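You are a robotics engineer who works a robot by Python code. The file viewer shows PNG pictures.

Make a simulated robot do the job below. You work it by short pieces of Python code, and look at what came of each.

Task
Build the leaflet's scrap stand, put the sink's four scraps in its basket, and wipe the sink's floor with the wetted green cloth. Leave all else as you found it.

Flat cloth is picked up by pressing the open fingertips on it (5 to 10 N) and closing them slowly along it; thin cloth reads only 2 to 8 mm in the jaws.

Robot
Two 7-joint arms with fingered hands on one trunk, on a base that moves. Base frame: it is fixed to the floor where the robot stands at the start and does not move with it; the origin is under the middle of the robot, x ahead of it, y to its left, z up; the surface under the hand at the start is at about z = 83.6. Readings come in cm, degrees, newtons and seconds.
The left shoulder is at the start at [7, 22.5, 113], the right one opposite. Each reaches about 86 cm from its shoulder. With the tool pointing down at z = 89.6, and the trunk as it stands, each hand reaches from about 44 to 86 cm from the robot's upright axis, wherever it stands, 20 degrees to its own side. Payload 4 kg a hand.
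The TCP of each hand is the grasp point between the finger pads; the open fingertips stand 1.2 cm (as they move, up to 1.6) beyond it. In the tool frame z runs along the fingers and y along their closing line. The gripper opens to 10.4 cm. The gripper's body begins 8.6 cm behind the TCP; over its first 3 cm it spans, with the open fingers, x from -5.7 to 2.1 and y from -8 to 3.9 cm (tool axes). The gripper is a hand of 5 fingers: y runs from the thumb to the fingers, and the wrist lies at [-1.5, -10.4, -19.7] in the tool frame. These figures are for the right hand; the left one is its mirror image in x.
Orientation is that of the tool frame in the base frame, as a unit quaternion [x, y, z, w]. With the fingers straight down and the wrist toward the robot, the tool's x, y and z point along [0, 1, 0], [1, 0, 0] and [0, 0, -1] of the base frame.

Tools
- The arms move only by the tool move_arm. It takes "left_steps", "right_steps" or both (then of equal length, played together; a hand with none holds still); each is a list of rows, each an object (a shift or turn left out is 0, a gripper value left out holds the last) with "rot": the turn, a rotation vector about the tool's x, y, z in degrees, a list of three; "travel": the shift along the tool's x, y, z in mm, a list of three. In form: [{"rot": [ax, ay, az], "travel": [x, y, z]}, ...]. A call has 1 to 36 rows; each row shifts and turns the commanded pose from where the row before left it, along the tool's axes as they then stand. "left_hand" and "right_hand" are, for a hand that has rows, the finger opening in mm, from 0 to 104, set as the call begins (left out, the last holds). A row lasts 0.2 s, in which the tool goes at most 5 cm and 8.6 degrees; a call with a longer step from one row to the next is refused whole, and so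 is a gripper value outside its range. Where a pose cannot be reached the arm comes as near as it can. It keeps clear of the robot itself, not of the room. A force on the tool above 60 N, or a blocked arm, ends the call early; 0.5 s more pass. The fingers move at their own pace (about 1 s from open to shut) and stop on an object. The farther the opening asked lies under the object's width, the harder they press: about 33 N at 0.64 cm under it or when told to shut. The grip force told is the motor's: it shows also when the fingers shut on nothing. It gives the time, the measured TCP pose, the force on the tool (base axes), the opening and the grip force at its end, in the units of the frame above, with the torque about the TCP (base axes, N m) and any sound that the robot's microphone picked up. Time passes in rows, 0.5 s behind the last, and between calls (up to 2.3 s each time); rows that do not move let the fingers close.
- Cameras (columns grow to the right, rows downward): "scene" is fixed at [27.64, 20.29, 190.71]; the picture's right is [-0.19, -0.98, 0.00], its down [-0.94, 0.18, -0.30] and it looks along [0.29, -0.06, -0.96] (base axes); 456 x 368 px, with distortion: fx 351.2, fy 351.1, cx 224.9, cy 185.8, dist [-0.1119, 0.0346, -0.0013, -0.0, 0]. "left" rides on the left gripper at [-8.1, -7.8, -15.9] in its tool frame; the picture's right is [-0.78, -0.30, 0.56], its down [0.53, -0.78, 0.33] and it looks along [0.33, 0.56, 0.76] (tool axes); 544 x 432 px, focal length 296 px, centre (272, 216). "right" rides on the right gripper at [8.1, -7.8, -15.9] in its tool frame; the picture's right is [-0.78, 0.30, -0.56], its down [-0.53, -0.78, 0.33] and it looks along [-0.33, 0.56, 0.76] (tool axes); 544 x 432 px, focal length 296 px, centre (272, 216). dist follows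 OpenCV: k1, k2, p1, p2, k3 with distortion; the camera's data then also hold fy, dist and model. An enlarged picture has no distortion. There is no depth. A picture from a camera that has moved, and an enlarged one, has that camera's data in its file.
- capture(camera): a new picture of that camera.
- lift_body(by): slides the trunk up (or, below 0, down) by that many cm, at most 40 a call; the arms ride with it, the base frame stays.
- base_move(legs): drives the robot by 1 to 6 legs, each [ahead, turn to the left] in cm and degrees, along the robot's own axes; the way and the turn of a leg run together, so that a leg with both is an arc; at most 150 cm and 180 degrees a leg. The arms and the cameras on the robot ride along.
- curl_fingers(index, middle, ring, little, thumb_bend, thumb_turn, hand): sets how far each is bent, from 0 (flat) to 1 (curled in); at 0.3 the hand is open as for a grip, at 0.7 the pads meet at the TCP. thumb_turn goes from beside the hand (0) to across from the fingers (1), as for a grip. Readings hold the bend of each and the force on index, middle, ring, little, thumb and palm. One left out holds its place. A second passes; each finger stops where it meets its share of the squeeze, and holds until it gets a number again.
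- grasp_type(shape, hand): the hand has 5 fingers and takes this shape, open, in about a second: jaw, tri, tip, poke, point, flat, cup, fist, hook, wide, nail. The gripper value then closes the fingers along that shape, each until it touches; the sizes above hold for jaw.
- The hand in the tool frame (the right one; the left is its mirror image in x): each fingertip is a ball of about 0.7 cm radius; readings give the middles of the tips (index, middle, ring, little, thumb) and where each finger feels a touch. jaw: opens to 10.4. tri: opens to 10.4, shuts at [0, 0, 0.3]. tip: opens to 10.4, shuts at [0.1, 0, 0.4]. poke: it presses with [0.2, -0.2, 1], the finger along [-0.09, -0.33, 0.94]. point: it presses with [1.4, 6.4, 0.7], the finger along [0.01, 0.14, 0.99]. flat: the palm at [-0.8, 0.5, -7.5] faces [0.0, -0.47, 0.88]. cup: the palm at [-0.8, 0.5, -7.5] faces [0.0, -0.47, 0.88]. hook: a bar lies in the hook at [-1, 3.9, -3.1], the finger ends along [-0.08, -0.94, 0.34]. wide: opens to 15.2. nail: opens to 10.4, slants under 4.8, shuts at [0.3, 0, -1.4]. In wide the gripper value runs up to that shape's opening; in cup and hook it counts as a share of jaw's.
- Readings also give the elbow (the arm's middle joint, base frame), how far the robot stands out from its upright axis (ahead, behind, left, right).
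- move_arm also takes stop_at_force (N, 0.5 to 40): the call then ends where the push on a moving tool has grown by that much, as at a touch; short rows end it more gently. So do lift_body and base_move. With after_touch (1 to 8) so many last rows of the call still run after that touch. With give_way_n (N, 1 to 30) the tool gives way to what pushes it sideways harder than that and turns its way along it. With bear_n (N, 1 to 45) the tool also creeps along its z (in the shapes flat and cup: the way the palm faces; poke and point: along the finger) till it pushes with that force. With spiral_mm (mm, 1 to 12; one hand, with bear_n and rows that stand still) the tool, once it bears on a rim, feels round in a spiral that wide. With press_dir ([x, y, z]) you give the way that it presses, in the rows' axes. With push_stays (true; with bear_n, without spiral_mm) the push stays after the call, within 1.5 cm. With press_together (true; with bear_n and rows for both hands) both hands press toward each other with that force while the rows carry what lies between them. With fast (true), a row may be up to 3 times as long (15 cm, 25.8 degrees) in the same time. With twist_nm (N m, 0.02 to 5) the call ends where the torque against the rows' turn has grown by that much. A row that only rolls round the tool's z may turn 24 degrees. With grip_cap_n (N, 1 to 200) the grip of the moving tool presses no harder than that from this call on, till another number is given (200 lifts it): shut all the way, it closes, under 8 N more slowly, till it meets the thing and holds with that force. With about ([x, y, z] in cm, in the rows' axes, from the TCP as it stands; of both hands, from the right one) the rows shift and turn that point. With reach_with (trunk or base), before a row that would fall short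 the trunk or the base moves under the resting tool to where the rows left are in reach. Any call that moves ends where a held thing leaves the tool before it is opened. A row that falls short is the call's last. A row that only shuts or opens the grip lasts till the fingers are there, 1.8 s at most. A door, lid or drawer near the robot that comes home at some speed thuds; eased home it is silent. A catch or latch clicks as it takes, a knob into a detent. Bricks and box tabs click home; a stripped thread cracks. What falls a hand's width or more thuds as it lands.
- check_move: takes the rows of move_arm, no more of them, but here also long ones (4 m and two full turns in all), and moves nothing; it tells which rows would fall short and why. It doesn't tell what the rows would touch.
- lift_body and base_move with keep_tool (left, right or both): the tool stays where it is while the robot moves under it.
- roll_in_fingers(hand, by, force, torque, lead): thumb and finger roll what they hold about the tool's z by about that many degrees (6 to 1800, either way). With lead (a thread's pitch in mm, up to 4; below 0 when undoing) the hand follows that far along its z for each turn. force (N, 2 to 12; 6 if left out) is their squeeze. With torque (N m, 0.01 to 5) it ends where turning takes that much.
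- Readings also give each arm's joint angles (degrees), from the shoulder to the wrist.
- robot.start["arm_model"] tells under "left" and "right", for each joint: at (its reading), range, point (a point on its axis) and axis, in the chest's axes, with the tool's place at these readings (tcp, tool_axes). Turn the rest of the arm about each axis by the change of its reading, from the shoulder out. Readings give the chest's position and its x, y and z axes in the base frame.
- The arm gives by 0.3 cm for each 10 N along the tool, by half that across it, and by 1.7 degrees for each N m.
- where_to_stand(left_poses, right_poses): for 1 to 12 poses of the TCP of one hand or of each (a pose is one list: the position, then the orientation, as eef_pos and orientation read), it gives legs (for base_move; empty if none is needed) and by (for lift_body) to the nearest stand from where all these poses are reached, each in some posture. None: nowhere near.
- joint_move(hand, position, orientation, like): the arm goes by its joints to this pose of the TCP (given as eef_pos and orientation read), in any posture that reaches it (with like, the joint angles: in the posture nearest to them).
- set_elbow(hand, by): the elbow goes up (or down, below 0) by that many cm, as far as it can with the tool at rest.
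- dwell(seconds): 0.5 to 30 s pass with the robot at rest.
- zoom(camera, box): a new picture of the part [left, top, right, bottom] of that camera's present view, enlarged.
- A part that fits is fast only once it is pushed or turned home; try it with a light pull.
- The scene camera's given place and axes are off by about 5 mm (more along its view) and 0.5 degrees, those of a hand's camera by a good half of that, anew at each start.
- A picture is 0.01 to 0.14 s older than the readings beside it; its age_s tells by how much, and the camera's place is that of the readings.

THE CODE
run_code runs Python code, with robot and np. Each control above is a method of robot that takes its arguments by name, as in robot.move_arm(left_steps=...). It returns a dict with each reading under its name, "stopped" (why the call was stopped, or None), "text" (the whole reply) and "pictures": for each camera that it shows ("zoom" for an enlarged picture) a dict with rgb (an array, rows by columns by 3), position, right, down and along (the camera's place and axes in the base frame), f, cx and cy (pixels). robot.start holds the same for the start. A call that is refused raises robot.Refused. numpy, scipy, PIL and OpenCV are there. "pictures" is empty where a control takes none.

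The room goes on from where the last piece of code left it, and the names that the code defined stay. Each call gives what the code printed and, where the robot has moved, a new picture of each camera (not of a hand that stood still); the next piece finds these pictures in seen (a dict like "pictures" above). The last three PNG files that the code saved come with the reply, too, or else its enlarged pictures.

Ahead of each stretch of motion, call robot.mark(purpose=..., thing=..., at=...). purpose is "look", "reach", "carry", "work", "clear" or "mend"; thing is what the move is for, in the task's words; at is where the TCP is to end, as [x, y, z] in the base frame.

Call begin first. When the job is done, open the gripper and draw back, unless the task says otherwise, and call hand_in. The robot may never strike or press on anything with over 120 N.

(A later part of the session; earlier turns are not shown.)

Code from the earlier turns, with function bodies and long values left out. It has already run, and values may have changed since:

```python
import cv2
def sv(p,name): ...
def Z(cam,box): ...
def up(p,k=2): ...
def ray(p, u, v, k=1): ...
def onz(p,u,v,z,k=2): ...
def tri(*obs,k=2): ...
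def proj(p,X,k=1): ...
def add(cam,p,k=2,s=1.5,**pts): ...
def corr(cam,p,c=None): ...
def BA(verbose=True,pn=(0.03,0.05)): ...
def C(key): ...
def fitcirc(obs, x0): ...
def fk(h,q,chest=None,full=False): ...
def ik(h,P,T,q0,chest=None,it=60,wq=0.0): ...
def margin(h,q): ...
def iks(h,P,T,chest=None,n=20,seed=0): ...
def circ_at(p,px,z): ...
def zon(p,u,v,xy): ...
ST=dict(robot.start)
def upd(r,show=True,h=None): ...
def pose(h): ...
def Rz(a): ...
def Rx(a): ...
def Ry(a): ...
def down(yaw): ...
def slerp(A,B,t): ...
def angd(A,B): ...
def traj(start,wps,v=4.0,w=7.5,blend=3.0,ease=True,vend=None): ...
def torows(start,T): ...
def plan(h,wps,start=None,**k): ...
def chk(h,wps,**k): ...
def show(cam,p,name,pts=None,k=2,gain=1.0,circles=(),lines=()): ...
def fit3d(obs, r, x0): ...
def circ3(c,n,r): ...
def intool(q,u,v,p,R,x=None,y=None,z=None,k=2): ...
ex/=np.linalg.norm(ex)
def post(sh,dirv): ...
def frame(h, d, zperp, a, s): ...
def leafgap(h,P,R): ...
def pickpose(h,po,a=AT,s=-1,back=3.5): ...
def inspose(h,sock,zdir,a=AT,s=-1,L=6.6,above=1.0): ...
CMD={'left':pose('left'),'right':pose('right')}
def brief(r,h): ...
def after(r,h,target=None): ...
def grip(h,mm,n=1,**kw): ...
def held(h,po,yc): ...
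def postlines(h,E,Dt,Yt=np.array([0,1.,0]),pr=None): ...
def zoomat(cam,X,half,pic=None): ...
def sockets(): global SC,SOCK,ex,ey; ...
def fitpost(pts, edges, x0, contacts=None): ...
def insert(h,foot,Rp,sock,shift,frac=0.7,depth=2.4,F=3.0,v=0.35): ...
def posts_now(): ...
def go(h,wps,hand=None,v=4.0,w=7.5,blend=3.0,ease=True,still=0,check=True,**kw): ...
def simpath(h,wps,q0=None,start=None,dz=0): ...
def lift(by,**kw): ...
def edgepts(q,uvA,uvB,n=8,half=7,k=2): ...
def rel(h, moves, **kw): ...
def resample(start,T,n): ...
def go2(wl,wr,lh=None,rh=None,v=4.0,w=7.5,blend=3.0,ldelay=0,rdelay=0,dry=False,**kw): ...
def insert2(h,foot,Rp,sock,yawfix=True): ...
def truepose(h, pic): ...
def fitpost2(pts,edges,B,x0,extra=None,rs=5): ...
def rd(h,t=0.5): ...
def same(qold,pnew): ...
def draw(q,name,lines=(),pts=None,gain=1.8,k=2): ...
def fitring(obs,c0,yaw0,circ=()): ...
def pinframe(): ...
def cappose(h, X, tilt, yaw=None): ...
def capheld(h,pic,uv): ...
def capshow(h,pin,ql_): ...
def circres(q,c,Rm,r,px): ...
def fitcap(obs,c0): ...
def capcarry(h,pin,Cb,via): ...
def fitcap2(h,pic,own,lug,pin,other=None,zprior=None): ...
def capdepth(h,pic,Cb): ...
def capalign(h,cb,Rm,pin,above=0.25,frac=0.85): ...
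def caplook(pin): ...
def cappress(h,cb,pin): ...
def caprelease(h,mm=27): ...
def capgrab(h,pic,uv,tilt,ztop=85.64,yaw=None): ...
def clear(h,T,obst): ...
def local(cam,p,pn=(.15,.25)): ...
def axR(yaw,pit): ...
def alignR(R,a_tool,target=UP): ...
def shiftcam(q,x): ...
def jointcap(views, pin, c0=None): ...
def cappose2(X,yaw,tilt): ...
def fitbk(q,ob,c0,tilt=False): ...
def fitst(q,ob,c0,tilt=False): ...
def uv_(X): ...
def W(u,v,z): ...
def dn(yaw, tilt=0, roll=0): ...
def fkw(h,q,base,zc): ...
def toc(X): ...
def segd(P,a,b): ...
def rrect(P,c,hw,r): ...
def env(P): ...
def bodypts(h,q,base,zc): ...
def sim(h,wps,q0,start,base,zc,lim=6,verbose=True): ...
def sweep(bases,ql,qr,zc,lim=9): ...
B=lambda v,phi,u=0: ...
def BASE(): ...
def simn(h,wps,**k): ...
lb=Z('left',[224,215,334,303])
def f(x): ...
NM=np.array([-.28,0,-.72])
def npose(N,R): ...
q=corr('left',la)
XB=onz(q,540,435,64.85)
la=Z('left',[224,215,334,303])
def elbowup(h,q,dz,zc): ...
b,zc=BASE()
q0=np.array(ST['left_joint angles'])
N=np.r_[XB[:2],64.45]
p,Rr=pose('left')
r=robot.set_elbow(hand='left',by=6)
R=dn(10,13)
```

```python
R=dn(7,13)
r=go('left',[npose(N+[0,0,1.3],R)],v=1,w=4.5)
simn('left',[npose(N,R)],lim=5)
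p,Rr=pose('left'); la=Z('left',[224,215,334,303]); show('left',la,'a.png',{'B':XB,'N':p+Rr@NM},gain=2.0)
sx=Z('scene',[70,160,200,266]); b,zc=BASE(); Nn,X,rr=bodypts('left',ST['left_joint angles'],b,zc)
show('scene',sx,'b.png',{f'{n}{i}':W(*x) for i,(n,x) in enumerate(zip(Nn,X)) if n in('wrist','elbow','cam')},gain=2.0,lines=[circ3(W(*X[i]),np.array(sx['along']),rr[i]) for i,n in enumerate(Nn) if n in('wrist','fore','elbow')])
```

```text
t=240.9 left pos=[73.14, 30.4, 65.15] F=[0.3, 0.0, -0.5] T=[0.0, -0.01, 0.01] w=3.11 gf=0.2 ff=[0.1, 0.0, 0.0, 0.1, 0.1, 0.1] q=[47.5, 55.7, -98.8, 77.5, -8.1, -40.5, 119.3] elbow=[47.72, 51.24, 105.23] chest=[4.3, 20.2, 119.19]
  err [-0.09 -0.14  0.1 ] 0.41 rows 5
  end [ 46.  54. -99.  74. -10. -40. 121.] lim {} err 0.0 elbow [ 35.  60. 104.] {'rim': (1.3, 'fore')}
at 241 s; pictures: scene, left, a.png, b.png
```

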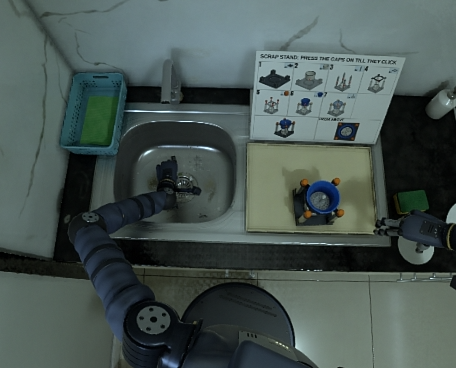

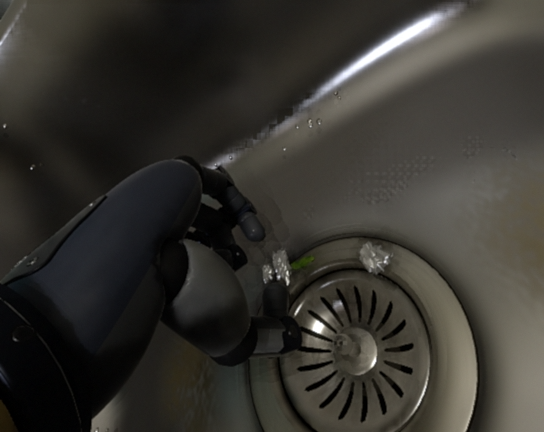

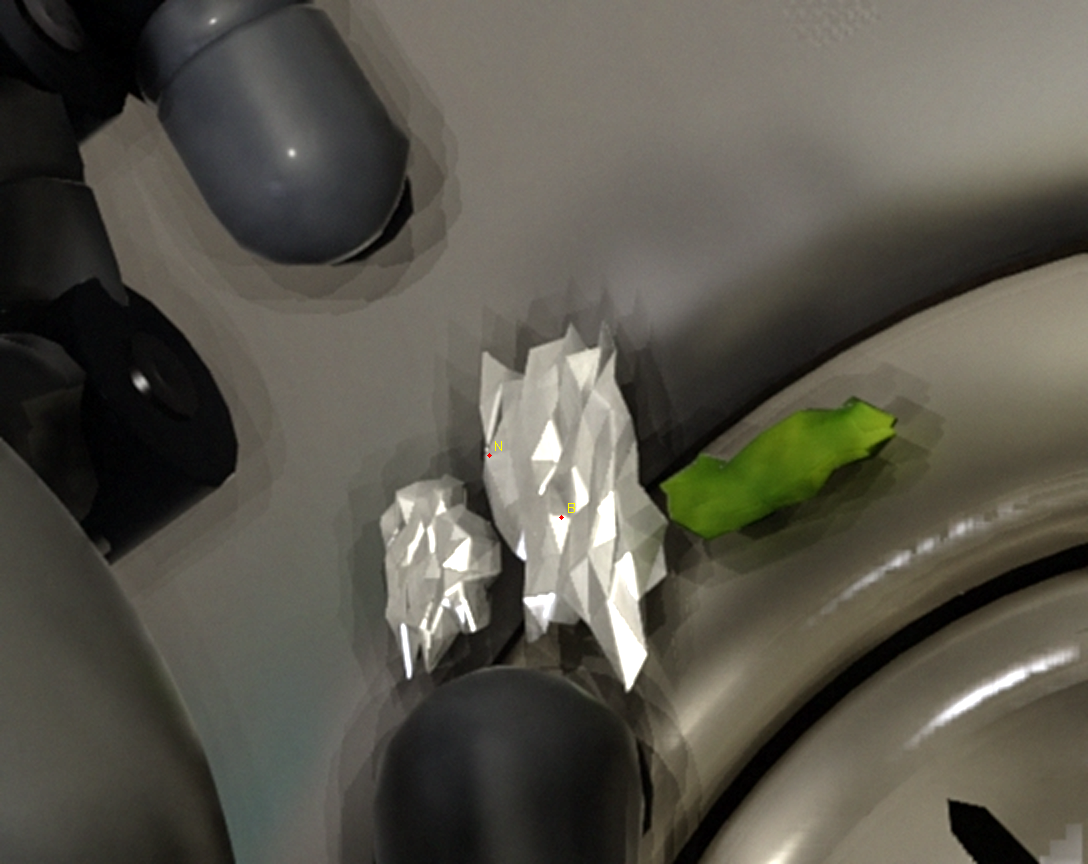

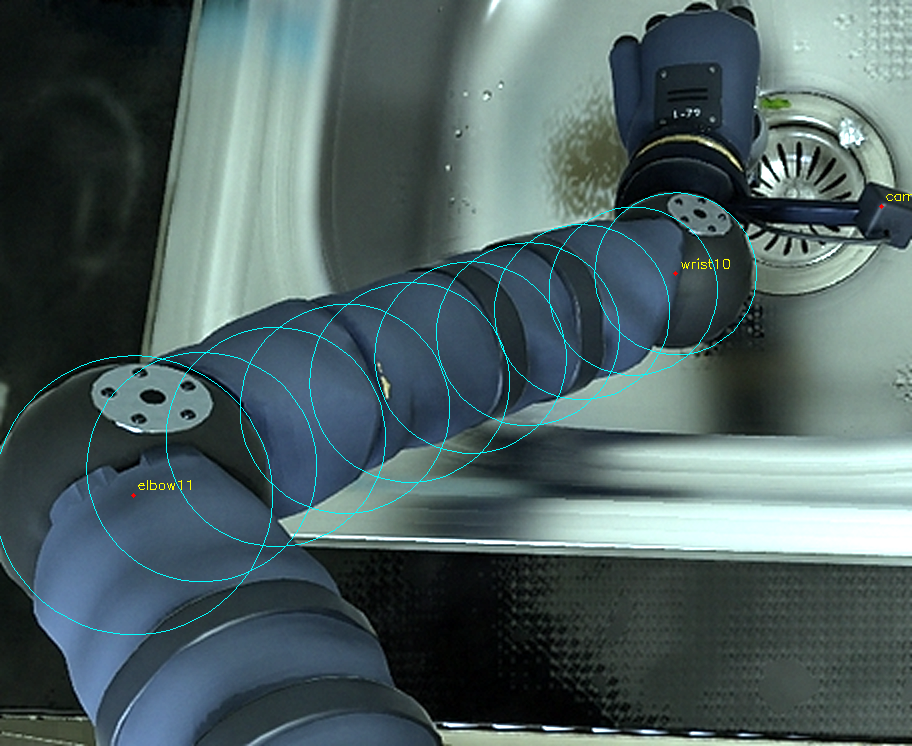

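```python
q=corr('left',la); qq=corr('left',lb)
for n,a,b_ in [('Btip',(828,692),(629,690)),('Bnl',(707,648),(533,641)),('Bfr',(706,300),(604,323)),('Bfl',(581,351),(483,351)),('Btop',(683,421),(552,422)),('Br',(841,561),(666,571)),('Cl',(818,472),(660,485)),('Cb',(878,523),(706,539)),('Ct',(1015,356),(853,397)),('As',(570,703),(409,680))]:
    X,e=tri((qq,*a),(q,*b_)); print(n,toc(X)[0].round(2),e)
XB=onz(q,572,497,64.9); print(toc(XB)); N=np.r_[XB[:2],64.47]+0.03*ex; CMD['left']=pose('left')
robot.mark(purpose='reach',thing='scrap',at=list(npose(N,R)[0]))
r=go('left',[npose(N+[0,0,.7],R),npose(N-[0,0,.5],R)],v=0.4,blend=.3,stop_at_force=2.5)
p,Rr=pose('left'); print('N',toc(p+Rr@NM),ST['left_fingertips'],ST['left_finger forces'])
lc=la; la=Z('left',[224,215,334,303]); show('left',la,'a.png',{'B':XB,'N':p+Rr@(NM-[0,0,.4])},gain=2.0)
```

```text
Btip [62.85 45.83 64.76] [0.03, 0.03]
Bnl [63.42 46.45 64.84] [0.02, 0.02]
Bfr [65.4  45.53 65.02] [0.03, 0.03]
Bfl [65.4  46.33 65.32] [0.03, 0.03]
Btop [64.63 45.87 65.27] [0.03, 0.03]
Br [63.5  45.42 64.82] [0.03, 0.03]
Cl [64.   45.27 65.  ] [0.03, 0.03]
Cb [63.61 45.1  64.81] [0.04, 0.04]
Ct [64.06 43.86 64.9 ] [0.04, 0.04]
As [63.56 47.49 64.82] [0.01, 0.01]
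[[64.3  45.99 64.9 ]]
t=242.3 left pos=[73.33, 30.52, 64.25] F=[-0.6, 0.0, 0.5] T=[0.01, 0.02, 0.01] w=3.13 gf=0.0 ff=[0.0, 0.0, 0.1, 0.0, 0.6, 0.0] q=[46.6, 54.2, -98.4, 75.1, -8.5, -40.4, 119.7] elbow=[47.67, 50.54, 104.79] chest=[4.27, 20.2, 119.19]
  tips [[-0.23, 2.16, -1.4], [0.79, -0.38, -4.79], [2.51, -0.66, -5.39], [3.52, -0.79, -6.14], [-0.28, -2.52, -1.4]] touch [None, None, None, None, [0.16, -2.23, -0.71]]
  >> stopped in row 5 (left hand): the force on the tool changed by as much as was asked; the commanded pose now lies on the row's line, as far along as the tool got
  err [0.02 0.14 0.98] 0.37 rows 7
N [[64.32 46.12 64.95]] [[-0.23, 2.16, -1.4], [0.79, -0.38, -4.79], [2.51, -0.66, -5.39], [3.52, -0.79, -6.14], [-0.28, -2.52, -1.4]] [0.0, 0.0, 0.1, 0.0, 0.6, 0.0]
at 242 s; pictures: scene, left, a.png
```

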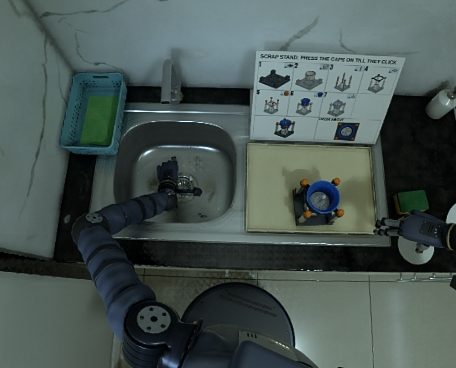

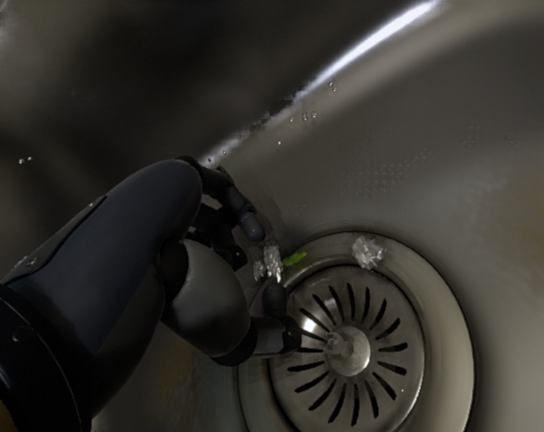

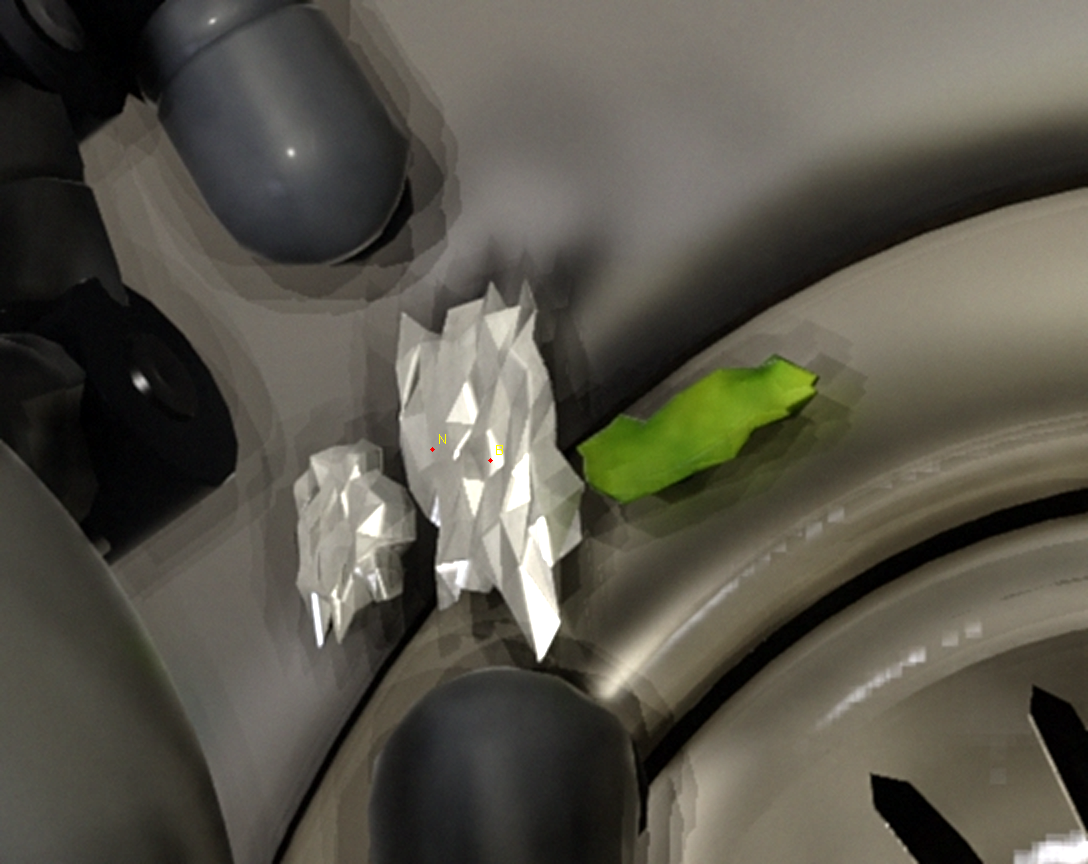

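```python
R=dn(1,8); N=W(64.28,45.98,64.82); CMD['left']=pose('left')
r=go('left',[npose(N,R)],hand=25,v=.3,w=3,ease=False,still=3,bear_n=2)
p,Rr=pose('left'); print('N',toc(p+Rr@NM),ST['left_fingertips'],ST['left_finger forces'])
la=Z('left',[224,215,334,303]); show('left',la,'a.png',{'B':XB,'N':p+Rr@(NM-[0,0,.25])},gain=2.0)
```

```text
t=243.6 left pos=[73.2, 30.39, 63.88] F=[-0.02, -0.67, 1.64] T=[0.01, 0.04, -0.01] w=2.53 gf=0.1 ff=[0.0, 0.1, 0.0, 0.1, 2.5, 0.1] q=[49.8, 55.1, -101.1, 73.2, -2.7, -30.6, 112.3] elbow=[48.09, 50.7, 105.48] chest=[4.26, 20.2, 119.19]
  tips [[-0.31, 1.99, -1.36], [0.75, -0.46, -4.72], [2.51, -0.66, -5.39], [3.63, -1.01, -6.23], [-0.19, -1.99, -1.5]] touch [None, None, None, None, [0.2, -2.21, -0.86]]
  err [-0.02  0.01 -0.23] 0.23 rows 6
N [[64.26 45.99 64.59]] [[-0.31, 1.99, -1.36], [0.75, -0.46, -4.72], [2.51, -0.66, -5.39], [3.63, -1.01, -6.23], [-0.19, -1.99, -1.5]] [0.0, 0.1, 0.0, 0.1, 2.5, 0.1]
at 244 s; pictures: scene, left, a.png
```

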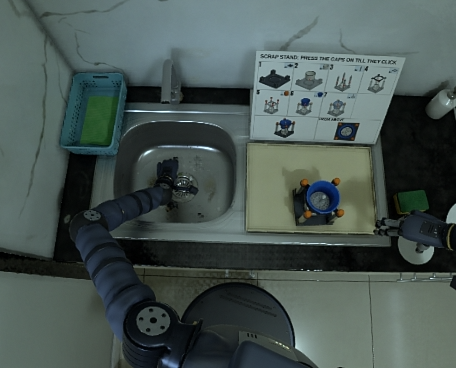

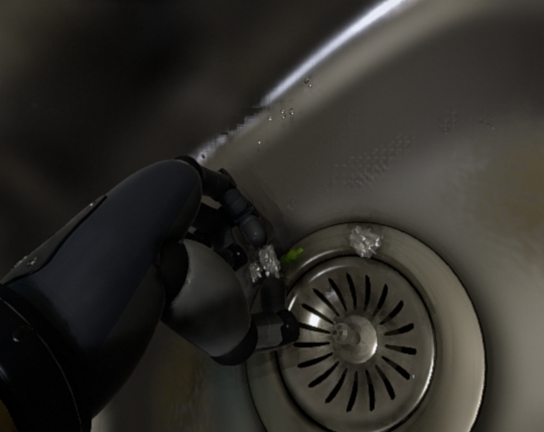

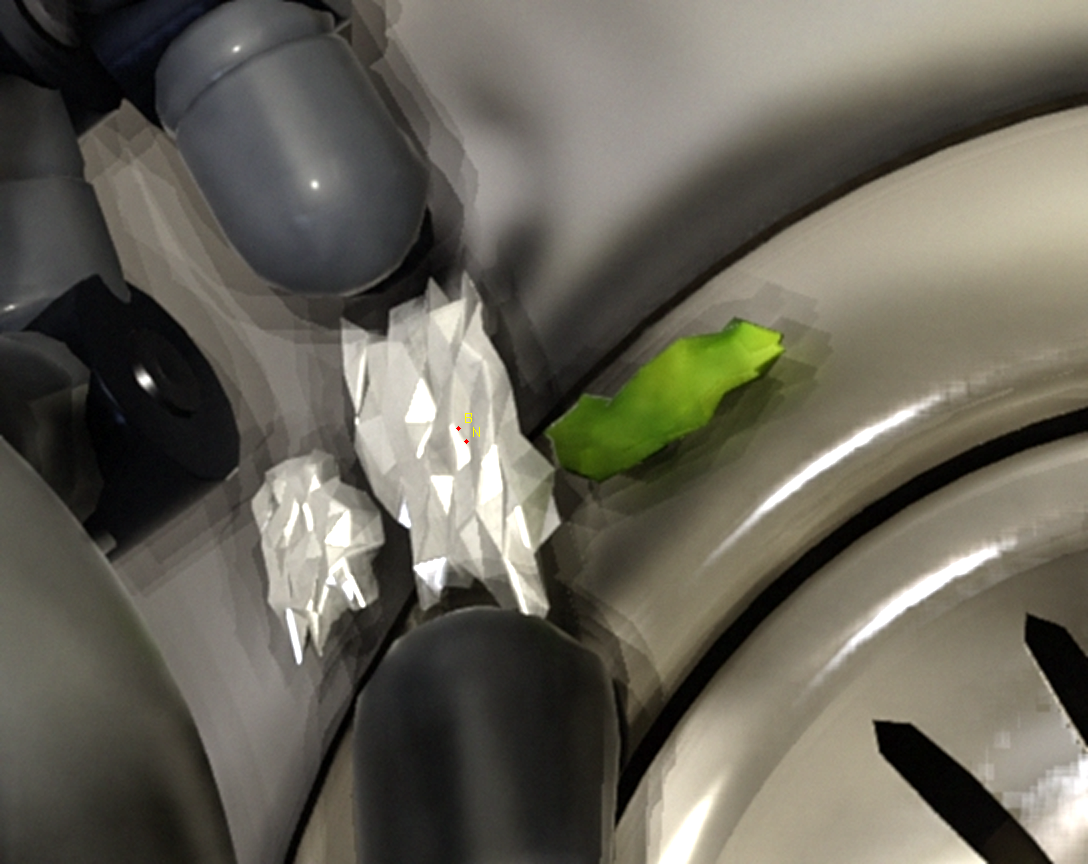

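```python
r=grip('left',0,n=4,grip_cap_n=5,bear_n=2.5)
print(ST['left_fingertips'],ST['left_finger forces'])
la=Z('left',[224,215,334,303]); show('left',la,'a.png',{},gain=2.0)
if r['left_width']>0.5:
    robot.mark(purpose='carry',thing='scrap',at=list(W(48,1.5,96)))
    CMD['left']=pose('left'); r=rel('left',[[0,0,.6],[0,0,.8],[0,0,.8]])
    lb2=Z('left',[224,215,334,303]); show('left',lb2,'b.png',{},gain=2.0)
```

```text
t=245.1 left pos=[73.17, 30.4, 64.01] F=[-1.46, 0.3, 3.14] T=[0.01, 0.04, -0.03] w=1.83 gf=4.8 ff=[1.7, 0.0, 0.0, 0.1, 1.4, 0.0] q=[49.8, 55.3, -101.1, 73.5, -2.8, -30.7, 112.3] elbow=[48.17, 50.61, 105.76] chest=[4.32, 20.25, 119.09]
  tips [[-0.15, 1.79, -1.3], [0.75, -0.46, -4.72], [2.51, -0.66, -5.39], [3.63, -1.01, -6.23], [-0.15, -1.45, -1.48]] touch [[-0.22, 1.35, -0.62], None, None, None, [-0.26, -0.78, -0.76]]
[[-0.15, 1.79, -1.3], [0.75, -0.46, -4.72], [2.51, -0.66, -5.39], [3.63, -1.01, -6.23], [-0.15, -1.45, -1.48]] [1.7, 0.0, 0.0, 0.1, 1.4, 0.0]
t=246.1 left pos=[73.26, 30.37, 64.64] F=[-0.1, -0.5, 0.0] T=[-0.02, 0.01, 0.03] w=0.75 gf=0.1 ff=[0.1, 0.1, 0.0, 0.0, 0.0, 0.0] q=[50.1, 56.0, -100.7, 74.7, -1.9, -31.1, 111.0] elbow=[48.08, 51.04, 106.01] chest=[4.27, 20.25, 119.08]
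  >> stopped in row 3 (left hand): the held thing left the tool; the commanded pose is now the measured one
at 246 s; pictures: scene, left, a.png, b.png
```

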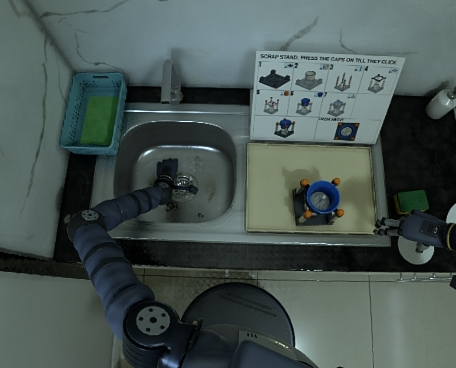

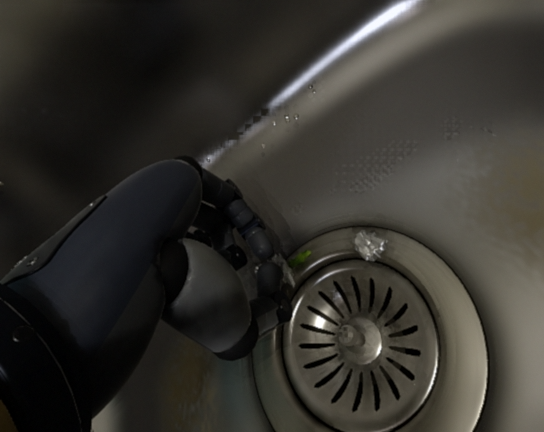

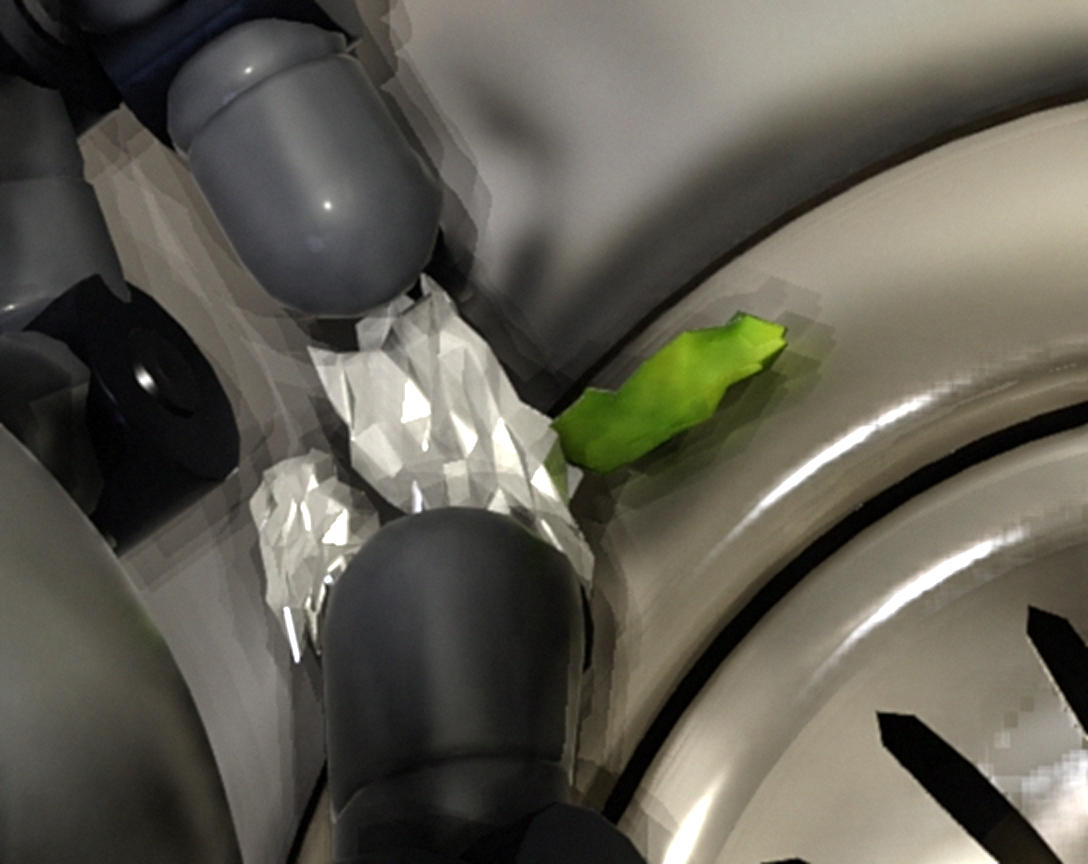

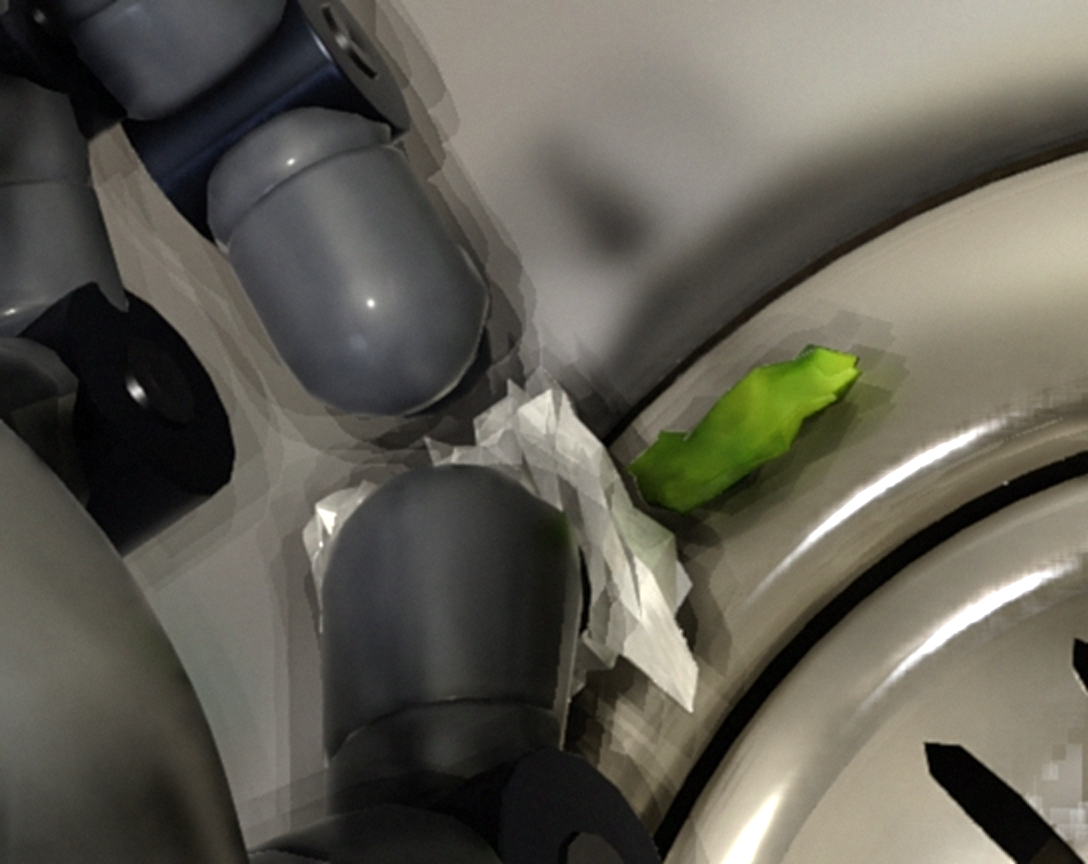

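```python
robot.mark(purpose='mend',thing='scrap',at=list(pose('left')[0]+[0,0,1]))
CMD['left']=pose('left'); r=rel('left',[[0,0,.7]])
R=dn(2,12); r=go('left',[npose(W(63.8,46.0,66.0),R)],hand=27,v=.5,w=3,ease=False)
p,Rr=pose('left'); ld=Z('left',[224,215,334,303]); show('left',ld,'a.png',{'N':p+Rr@NM},gain=2.0); print(toc(p+Rr@NM),ST['left_fingertips'])
```

```text
t=247.0 left pos=[73.2, 30.37, 65.35] F=[-0.4, -0.8, -0.1] T=[-0.01, -0.02, 0.02] w=0.01 gf=5.0 ff=[0.1, 0.0, 0.0, 0.0, 0.1, 0.1] q=[50.8, 57.0, -100.8, 76.5, -1.0, -31.9, 110.0] elbow=[48.16, 51.5, 106.69] chest=[4.22, 20.26, 119.08]
t=247.9 left pos=[72.8, 30.46, 65.18] F=[0.2, -1.5, 0.0] T=[-0.04, 0.0, -0.01] w=2.67 gf=0.1 ff=[0.0, 0.0, 0.1, 0.0, 0.0, 0.1] q=[46.5, 57.3, -97.4, 78.1, -10.0, -35.9, 116.5] elbow=[47.36, 52.03, 105.19] chest=[4.23, 20.26, 119.08]
  err [-0.   -0.04 -0.12] 0.28 rows 2
[[63.81 45.96 65.88]] [[-0.17, 2.07, -1.35], [0.93, -0.41, -4.71], [2.51, -0.74, -5.48], [3.66, -0.72, -6.16], [-0.28, -2.13, -1.5]]
at 248 s; pictures: scene, left, a.png
```

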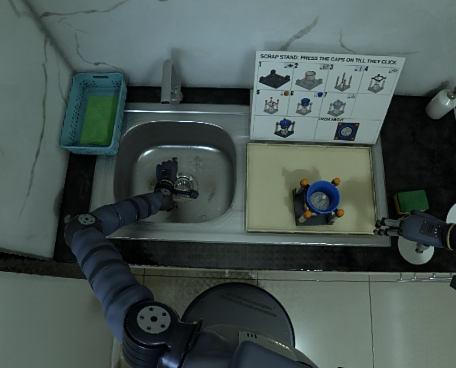

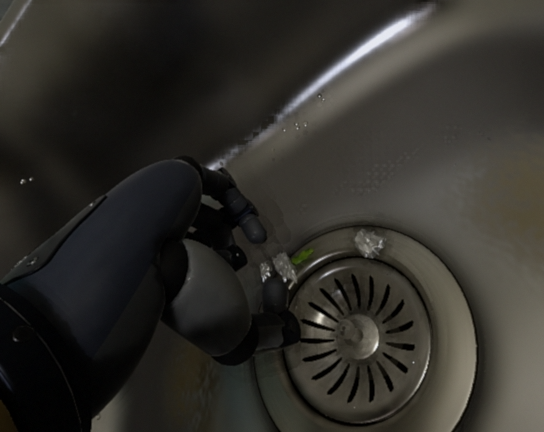

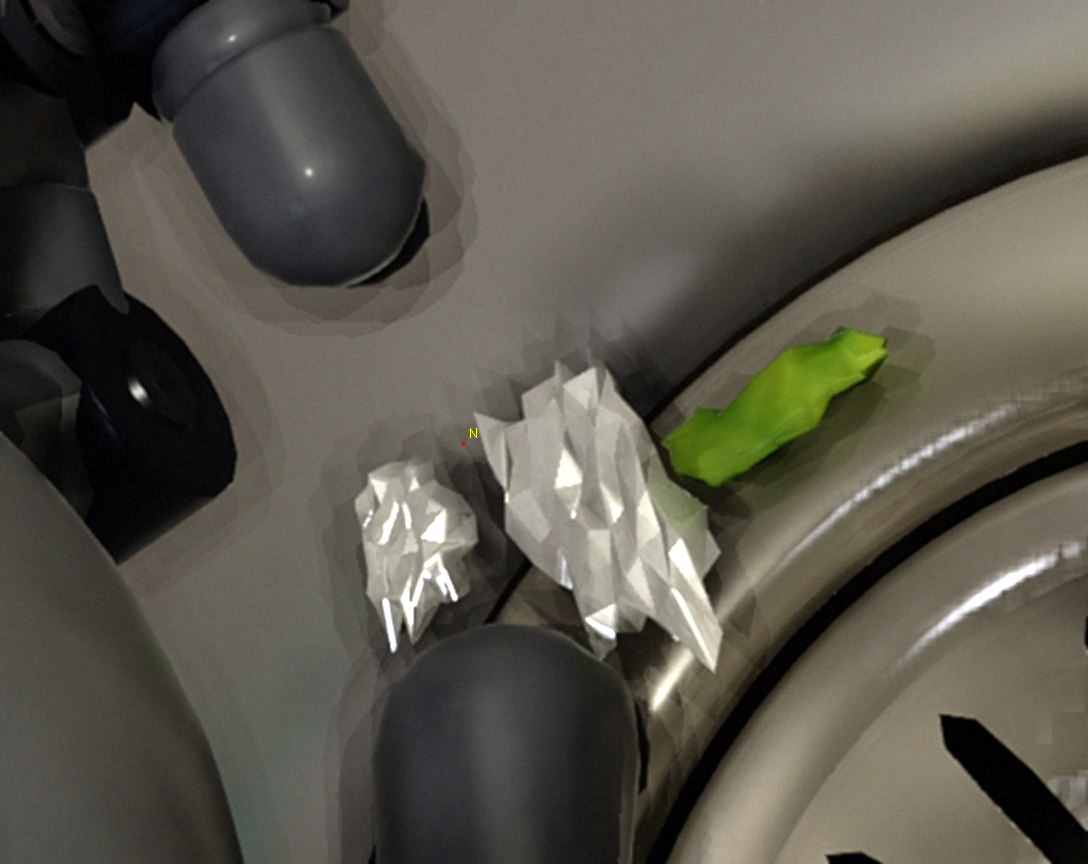

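```python
DC=np.array([58.95,43.45])
def hs(u,v): return 64.44+0.12*(min(np.hypot(u-DC[0],v-DC[1]),9.3)-4.3)
def onsurf(q,u,v,h):
    z=64.8
    for _ in range(3): X=onz(q,u,v,z); z=hs(*toc(X)[0,:2])+h
    return X
q=corr('left',ld)
OUT={'B':[(475,413),(557,361),(592,352),(645,422),(707,505),(719,552),(715,672),(603,657),(570,590),(507,530)],'A':[(356,505),(370,470),(430,462),(474,512),(470,590),(413,643),(393,652),(367,590)],'C':[(665,442),(700,410),(785,350),(840,328),(885,338),(885,362),(800,430),(715,485),(680,472)]}
import matplotlib; matplotlib.use('Agg'); import matplotlib.pyplot as plt
def topview(polys,pinches=(),name='a.png'):
    fig,ax=plt.subplots(figsize=(8,7))
    for k,P in polys.items(): ax.fill(P[:,1],P[:,0],alpha=.5); ax.text(P[:,1].mean(),P[:,0].mean(),k)
    t=np.linspace(0,6.3,100)
    for rr in (4.24,5.86): ax.plot(DC[1]+rr*np.sin(t),DC[0]+rr*np.cos(t),'k',lw=.7)
    for (u,v,yaw,op) in pinches:
        d=np.array([np.cos(np.radians(yaw)),np.sin(np.radians(yaw))])
        for s_,c in((1,'r'),(-1,'b')):
            cc=np.array([u,v])+s_*d*(op/2+.72); ax.plot(cc[1]+.72*np.sin(t),cc[0]+.72*np.cos(t),c)
        ax.plot([v-2*d[1],v+2*d[1]],[u-2*d[0],u+2*d[0]],'g:')
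    ax.set_xlim(50,38); ax.set_ylim(58.5,69); ax.set_aspect('equal'); ax.grid(alpha=.3); fig.savefig(name,dpi=100); plt.close(fig)
PO={k:toc(np.array([onsurf(q,u,v,.28) for u,v in pp]))[:,:2] for k,pp in OUT.items()}
print({k:(P.mean(0).round(2),((P.max(0)+P.min(0))/2).round(2)) for k,P in PO.items()}, toc(onsurf(q,595,505,.3)))
topview(PO,[(63.75,45.85,10,2.7)],'b.png')
```

```text
Traceback (most recent call last):
  File "code175", line 9, in <module>
    import matplotlib; matplotlib.use('Agg'); import matplotlib.pyplot as plt
    ^^^^^^^^^^^^^^^^^
ModuleNotFoundError: No module named 'matplotlib'
at 248 s; pictures: none, as the robot has not moved
```

```python
def topview(polys,pinches=(),name='a.png',S=70):
    im=np.full((int(10.5*S),12*S,3),255,np.uint8); T=lambda u,v:(int((50-v)*S),int((69-u)*S))
    for u in range(59,69): cv2.line(im,T(u,50),T(u,38),(225,225,225),1); cv2.putText(im,str(u),T(u,50),0,.4,(0,0,0),1)
    for v in range(38,51): cv2.line(im,T(58,v),T(69,v),(225,225,225),1); cv2.putText(im,str(v),T(68.7,v),0,.4,(0,0,0),1)
    for k,P in polys.items(): cv2.fillPoly(im,[np.array([T(*p) for p in P])],(150,190,150)); cv2.putText(im,k,T(*P.mean(0)),0,.6,(0,0,0),1)
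    for rr in (4.24,5.86): cv2.circle(im,T(*DC),int(rr*S),(0,0,0),1)
    for (u,v,yaw,op) in pinches:
        d=np.array([np.cos(np.radians(yaw)),np.sin(np.radians(yaw))]); c0=np.array([u,v])
        for s_,c in((1,(255,0,0)),(-1,(0,0,255))): cv2.circle(im,T(*(c0+s_*d*(op/2+.72))),int(.72*S),c,1)
        cv2.line(im,T(*(c0-2*d)),T(*(c0+2*d)),(0,150,0),1)
    sv(im,name)
PO={k:toc(np.array([onsurf(q,u,v,.28) for u,v in pp]))[:,:2] for k,pp in OUT.items()}
print({k:(P.mean(0).round(2),((P.max(0)+P.min(0))/2).round(2)) for k,P in PO.items()}, toc(onsurf(q,595,505,.3)))
topview(PO,[(63.75,45.85,10,2.7)],'b.png')
```

```text
{'B': (array([63.64, 45.61]), array([63.51, 45.67])), 'A': (array([64.  , 47.12]), array([64.05, 47.03])), 'C': (array([63.72, 44.3 ]), array([63.7 , 44.27]))} [[63.66 45.69 64.85]]
at 248 s; pictures: b.png
```

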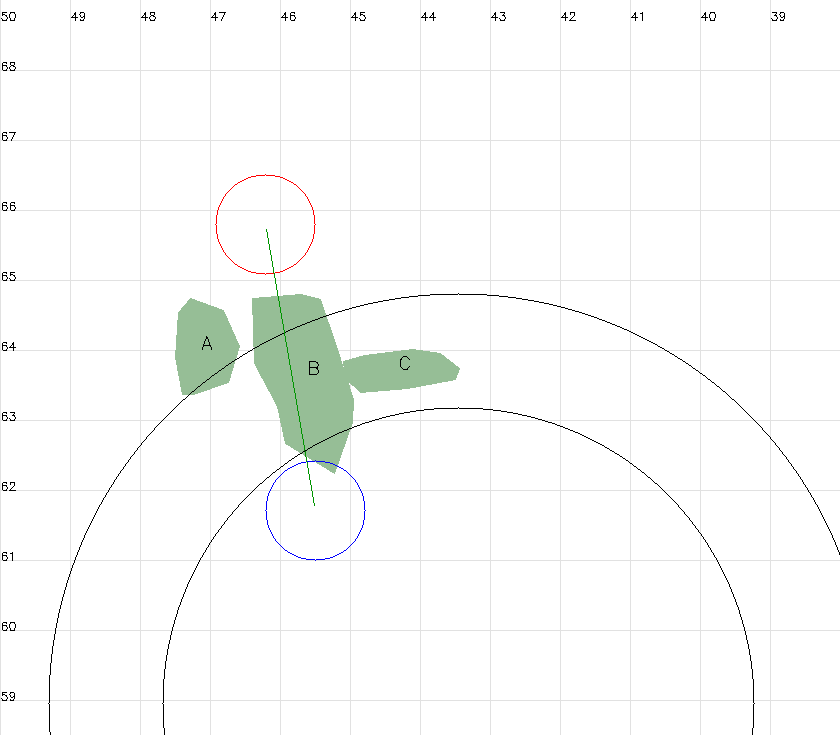

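```python
R=dn(12,12); N=W(63.55,45.68,64.3); CMD['left']=pose('left')
w=[npose(N+[0,0,1.2],R),npose(N-[0,0,.4],R)]; simn('left',w,lim=4)
robot.mark(purpose='reach',thing='scrap',at=list(npose(N,R)[0]))
r=go('left',w,hand=30,v=0.4,w=4,blend=.3,stop_at_force=2.0)
p,Rr=pose('left'); print('N',toc(p+Rr@NM),ST['left_fingertips'],ST['left_finger forces'])
la=Z('left',[224,215,334,303]); show('left',la,'a.png',{'N':p+Rr@(NM-[0,0,.4])},gain=2.0)
```

```text
end [ 45.  52. -96.  74.  -5. -44. 120.] lim {} err 0.0 elbow [ 35.  59. 103.] {'rim': (0.9, 'fore')}
t=250.0 left pos=[72.46, 30.39, 63.75] F=[-1.1, -0.8, 0.5] T=[-0.03, 0.0, 0.03] w=3.02 gf=0.1 ff=[1.0, 0.0, 0.0, 0.0, 0.0, 0.0] q=[45.8, 53.0, -97.5, 76.0, -4.6, -44.9, 119.7] elbow=[47.56, 50.15, 103.71] chest=[4.42, 20.28, 119.03]
  tips [[-0.21, 2.29, -1.42], [0.93, -0.41, -4.71], [2.51, -0.74, -5.48], [3.66, -0.72, -6.16], [-0.24, -2.31, -1.44]] touch [[-0.64, 1.7, -0.66], None, None, None, None]
  >> stopped in row 8 (left hand): the force on the tool changed by as much as was asked; the commanded pose now lies on the row's line, as far along as the tool got
  err [0.02 0.11 0.55] 0.11 rows 8
N [[63.54 45.79 64.45]] [[-0.21, 2.29, -1.42], [0.93, -0.41, -4.71], [2.51, -0.74, -5.48], [3.66, -0.72, -6.16], [-0.24, -2.31, -1.44]] [1.0, 0.0, 0.0, 0.0, 0.0, 0.0]
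at 250 s; pictures: scene, left, a.png
```

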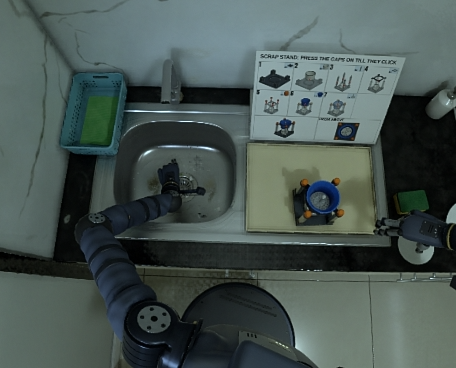

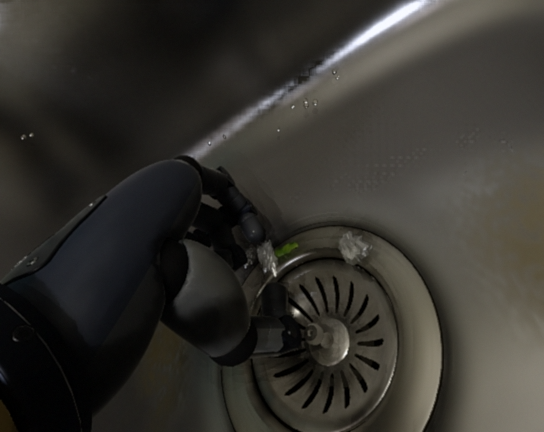

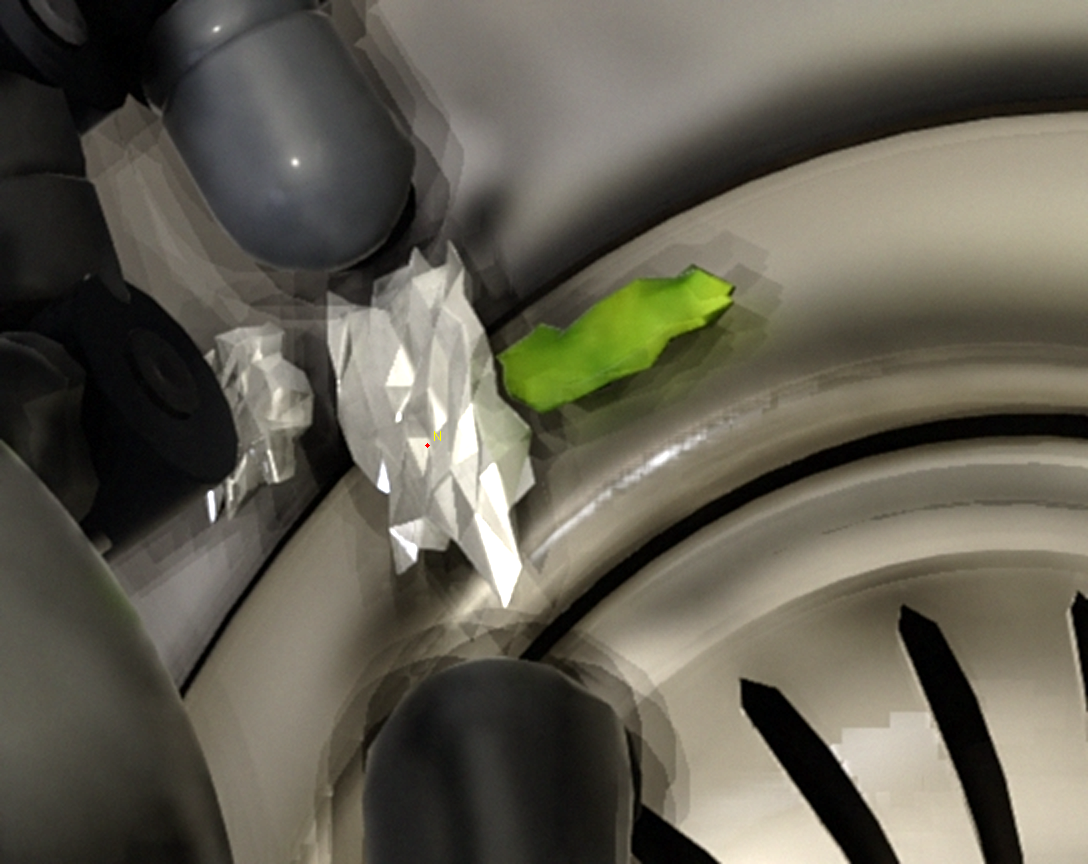

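```python
r=grip('left',0,n=6,grip_cap_n=9,bear_n=1.5)
print(ST['left_fingertips'],ST['left_finger forces'])
la=Z('left',[224,215,334,303]); show('left',la,'a.png',{},gain=2.0)
```

```text
t=252.1 left pos=[72.33, 30.15, 63.57] F=[-1.8, -0.44, 0.95] T=[0.01, -0.01, 0.04] w=0.57 gf=9.2 ff=[0.0, 0.1, 0.0, 0.1, 4.7, 0.0] q=[45.7, 53.0, -97.5, 76.2, -4.6, -45.0, 119.7] elbow=[47.56, 50.15, 103.71] chest=[4.4, 20.26, 119.03]
  tips [[-0.48, 0.63, -1.57], [0.79, -0.39, -5.75], [2.51, -0.61, -6.3], [3.53, -0.6, -6.89], [-0.43, -1.21, -1.54]] touch [None, None, None, None, [-0.04, -0.67, -0.77]]
[[-0.48, 0.63, -1.57], [0.79, -0.39, -5.75], [2.51, -0.61, -6.3], [3.53, -0.6, -6.89], [-0.43, -1.21, -1.54]] [0.0, 0.1, 0.0, 0.1, 4.7, 0.0]
at 252 s; pictures: scene, left, a.png
```

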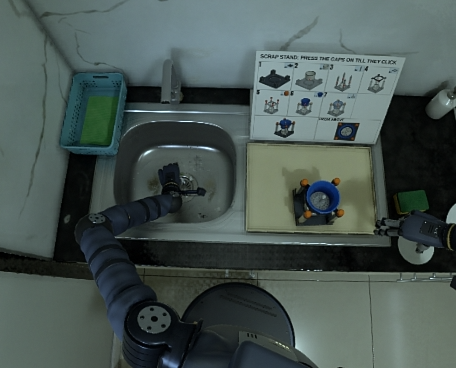

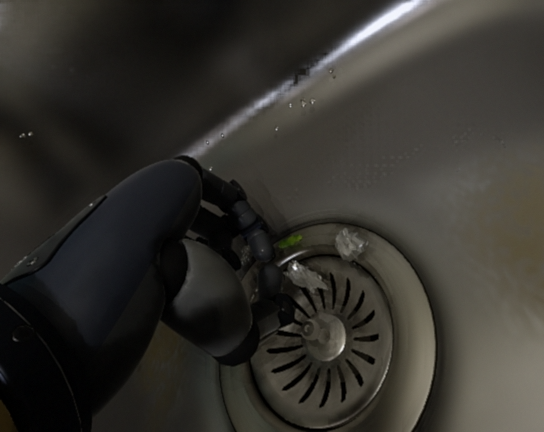

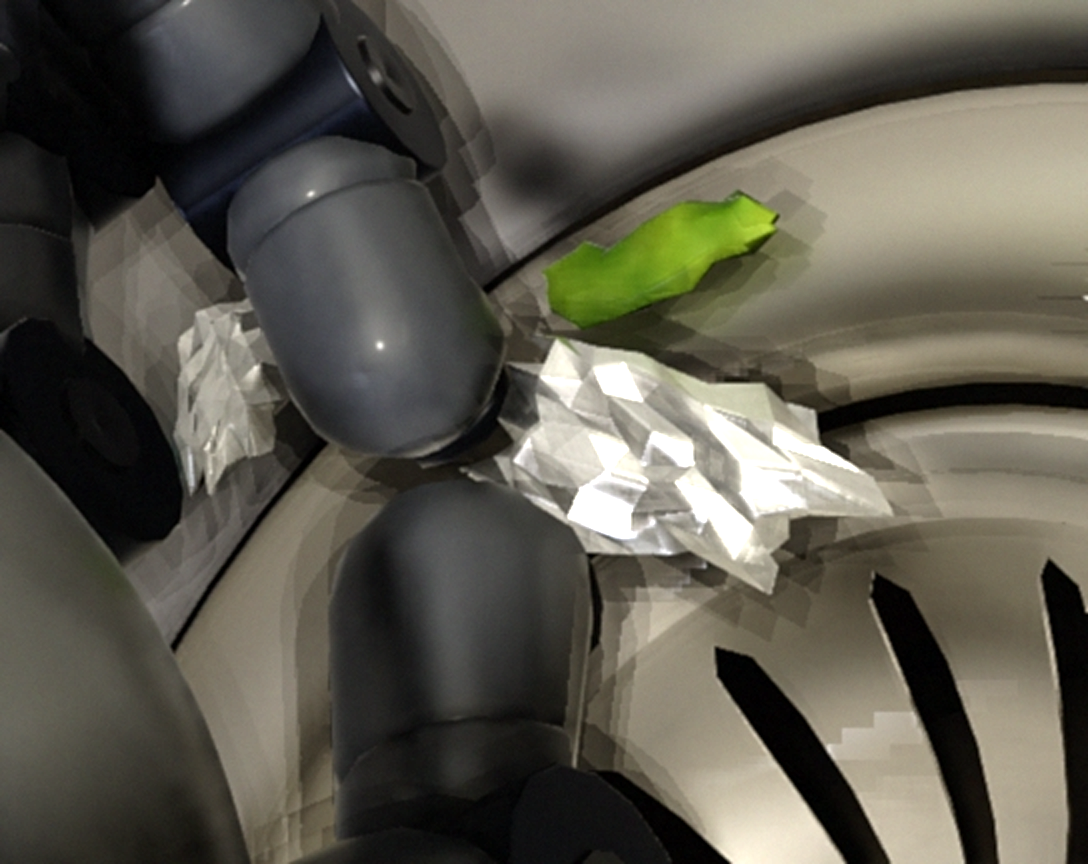

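```python
le=la; lf=Z('left',[245,215,385,327]); show('left',lf,'b.png',{},gain=2.0)
sS3=Z('scene',[160,158,206,196]); show('scene',sS3,'a.png',{},gain=1.8)
```

```text
at 252 s; pictures: b.png, a.png
```

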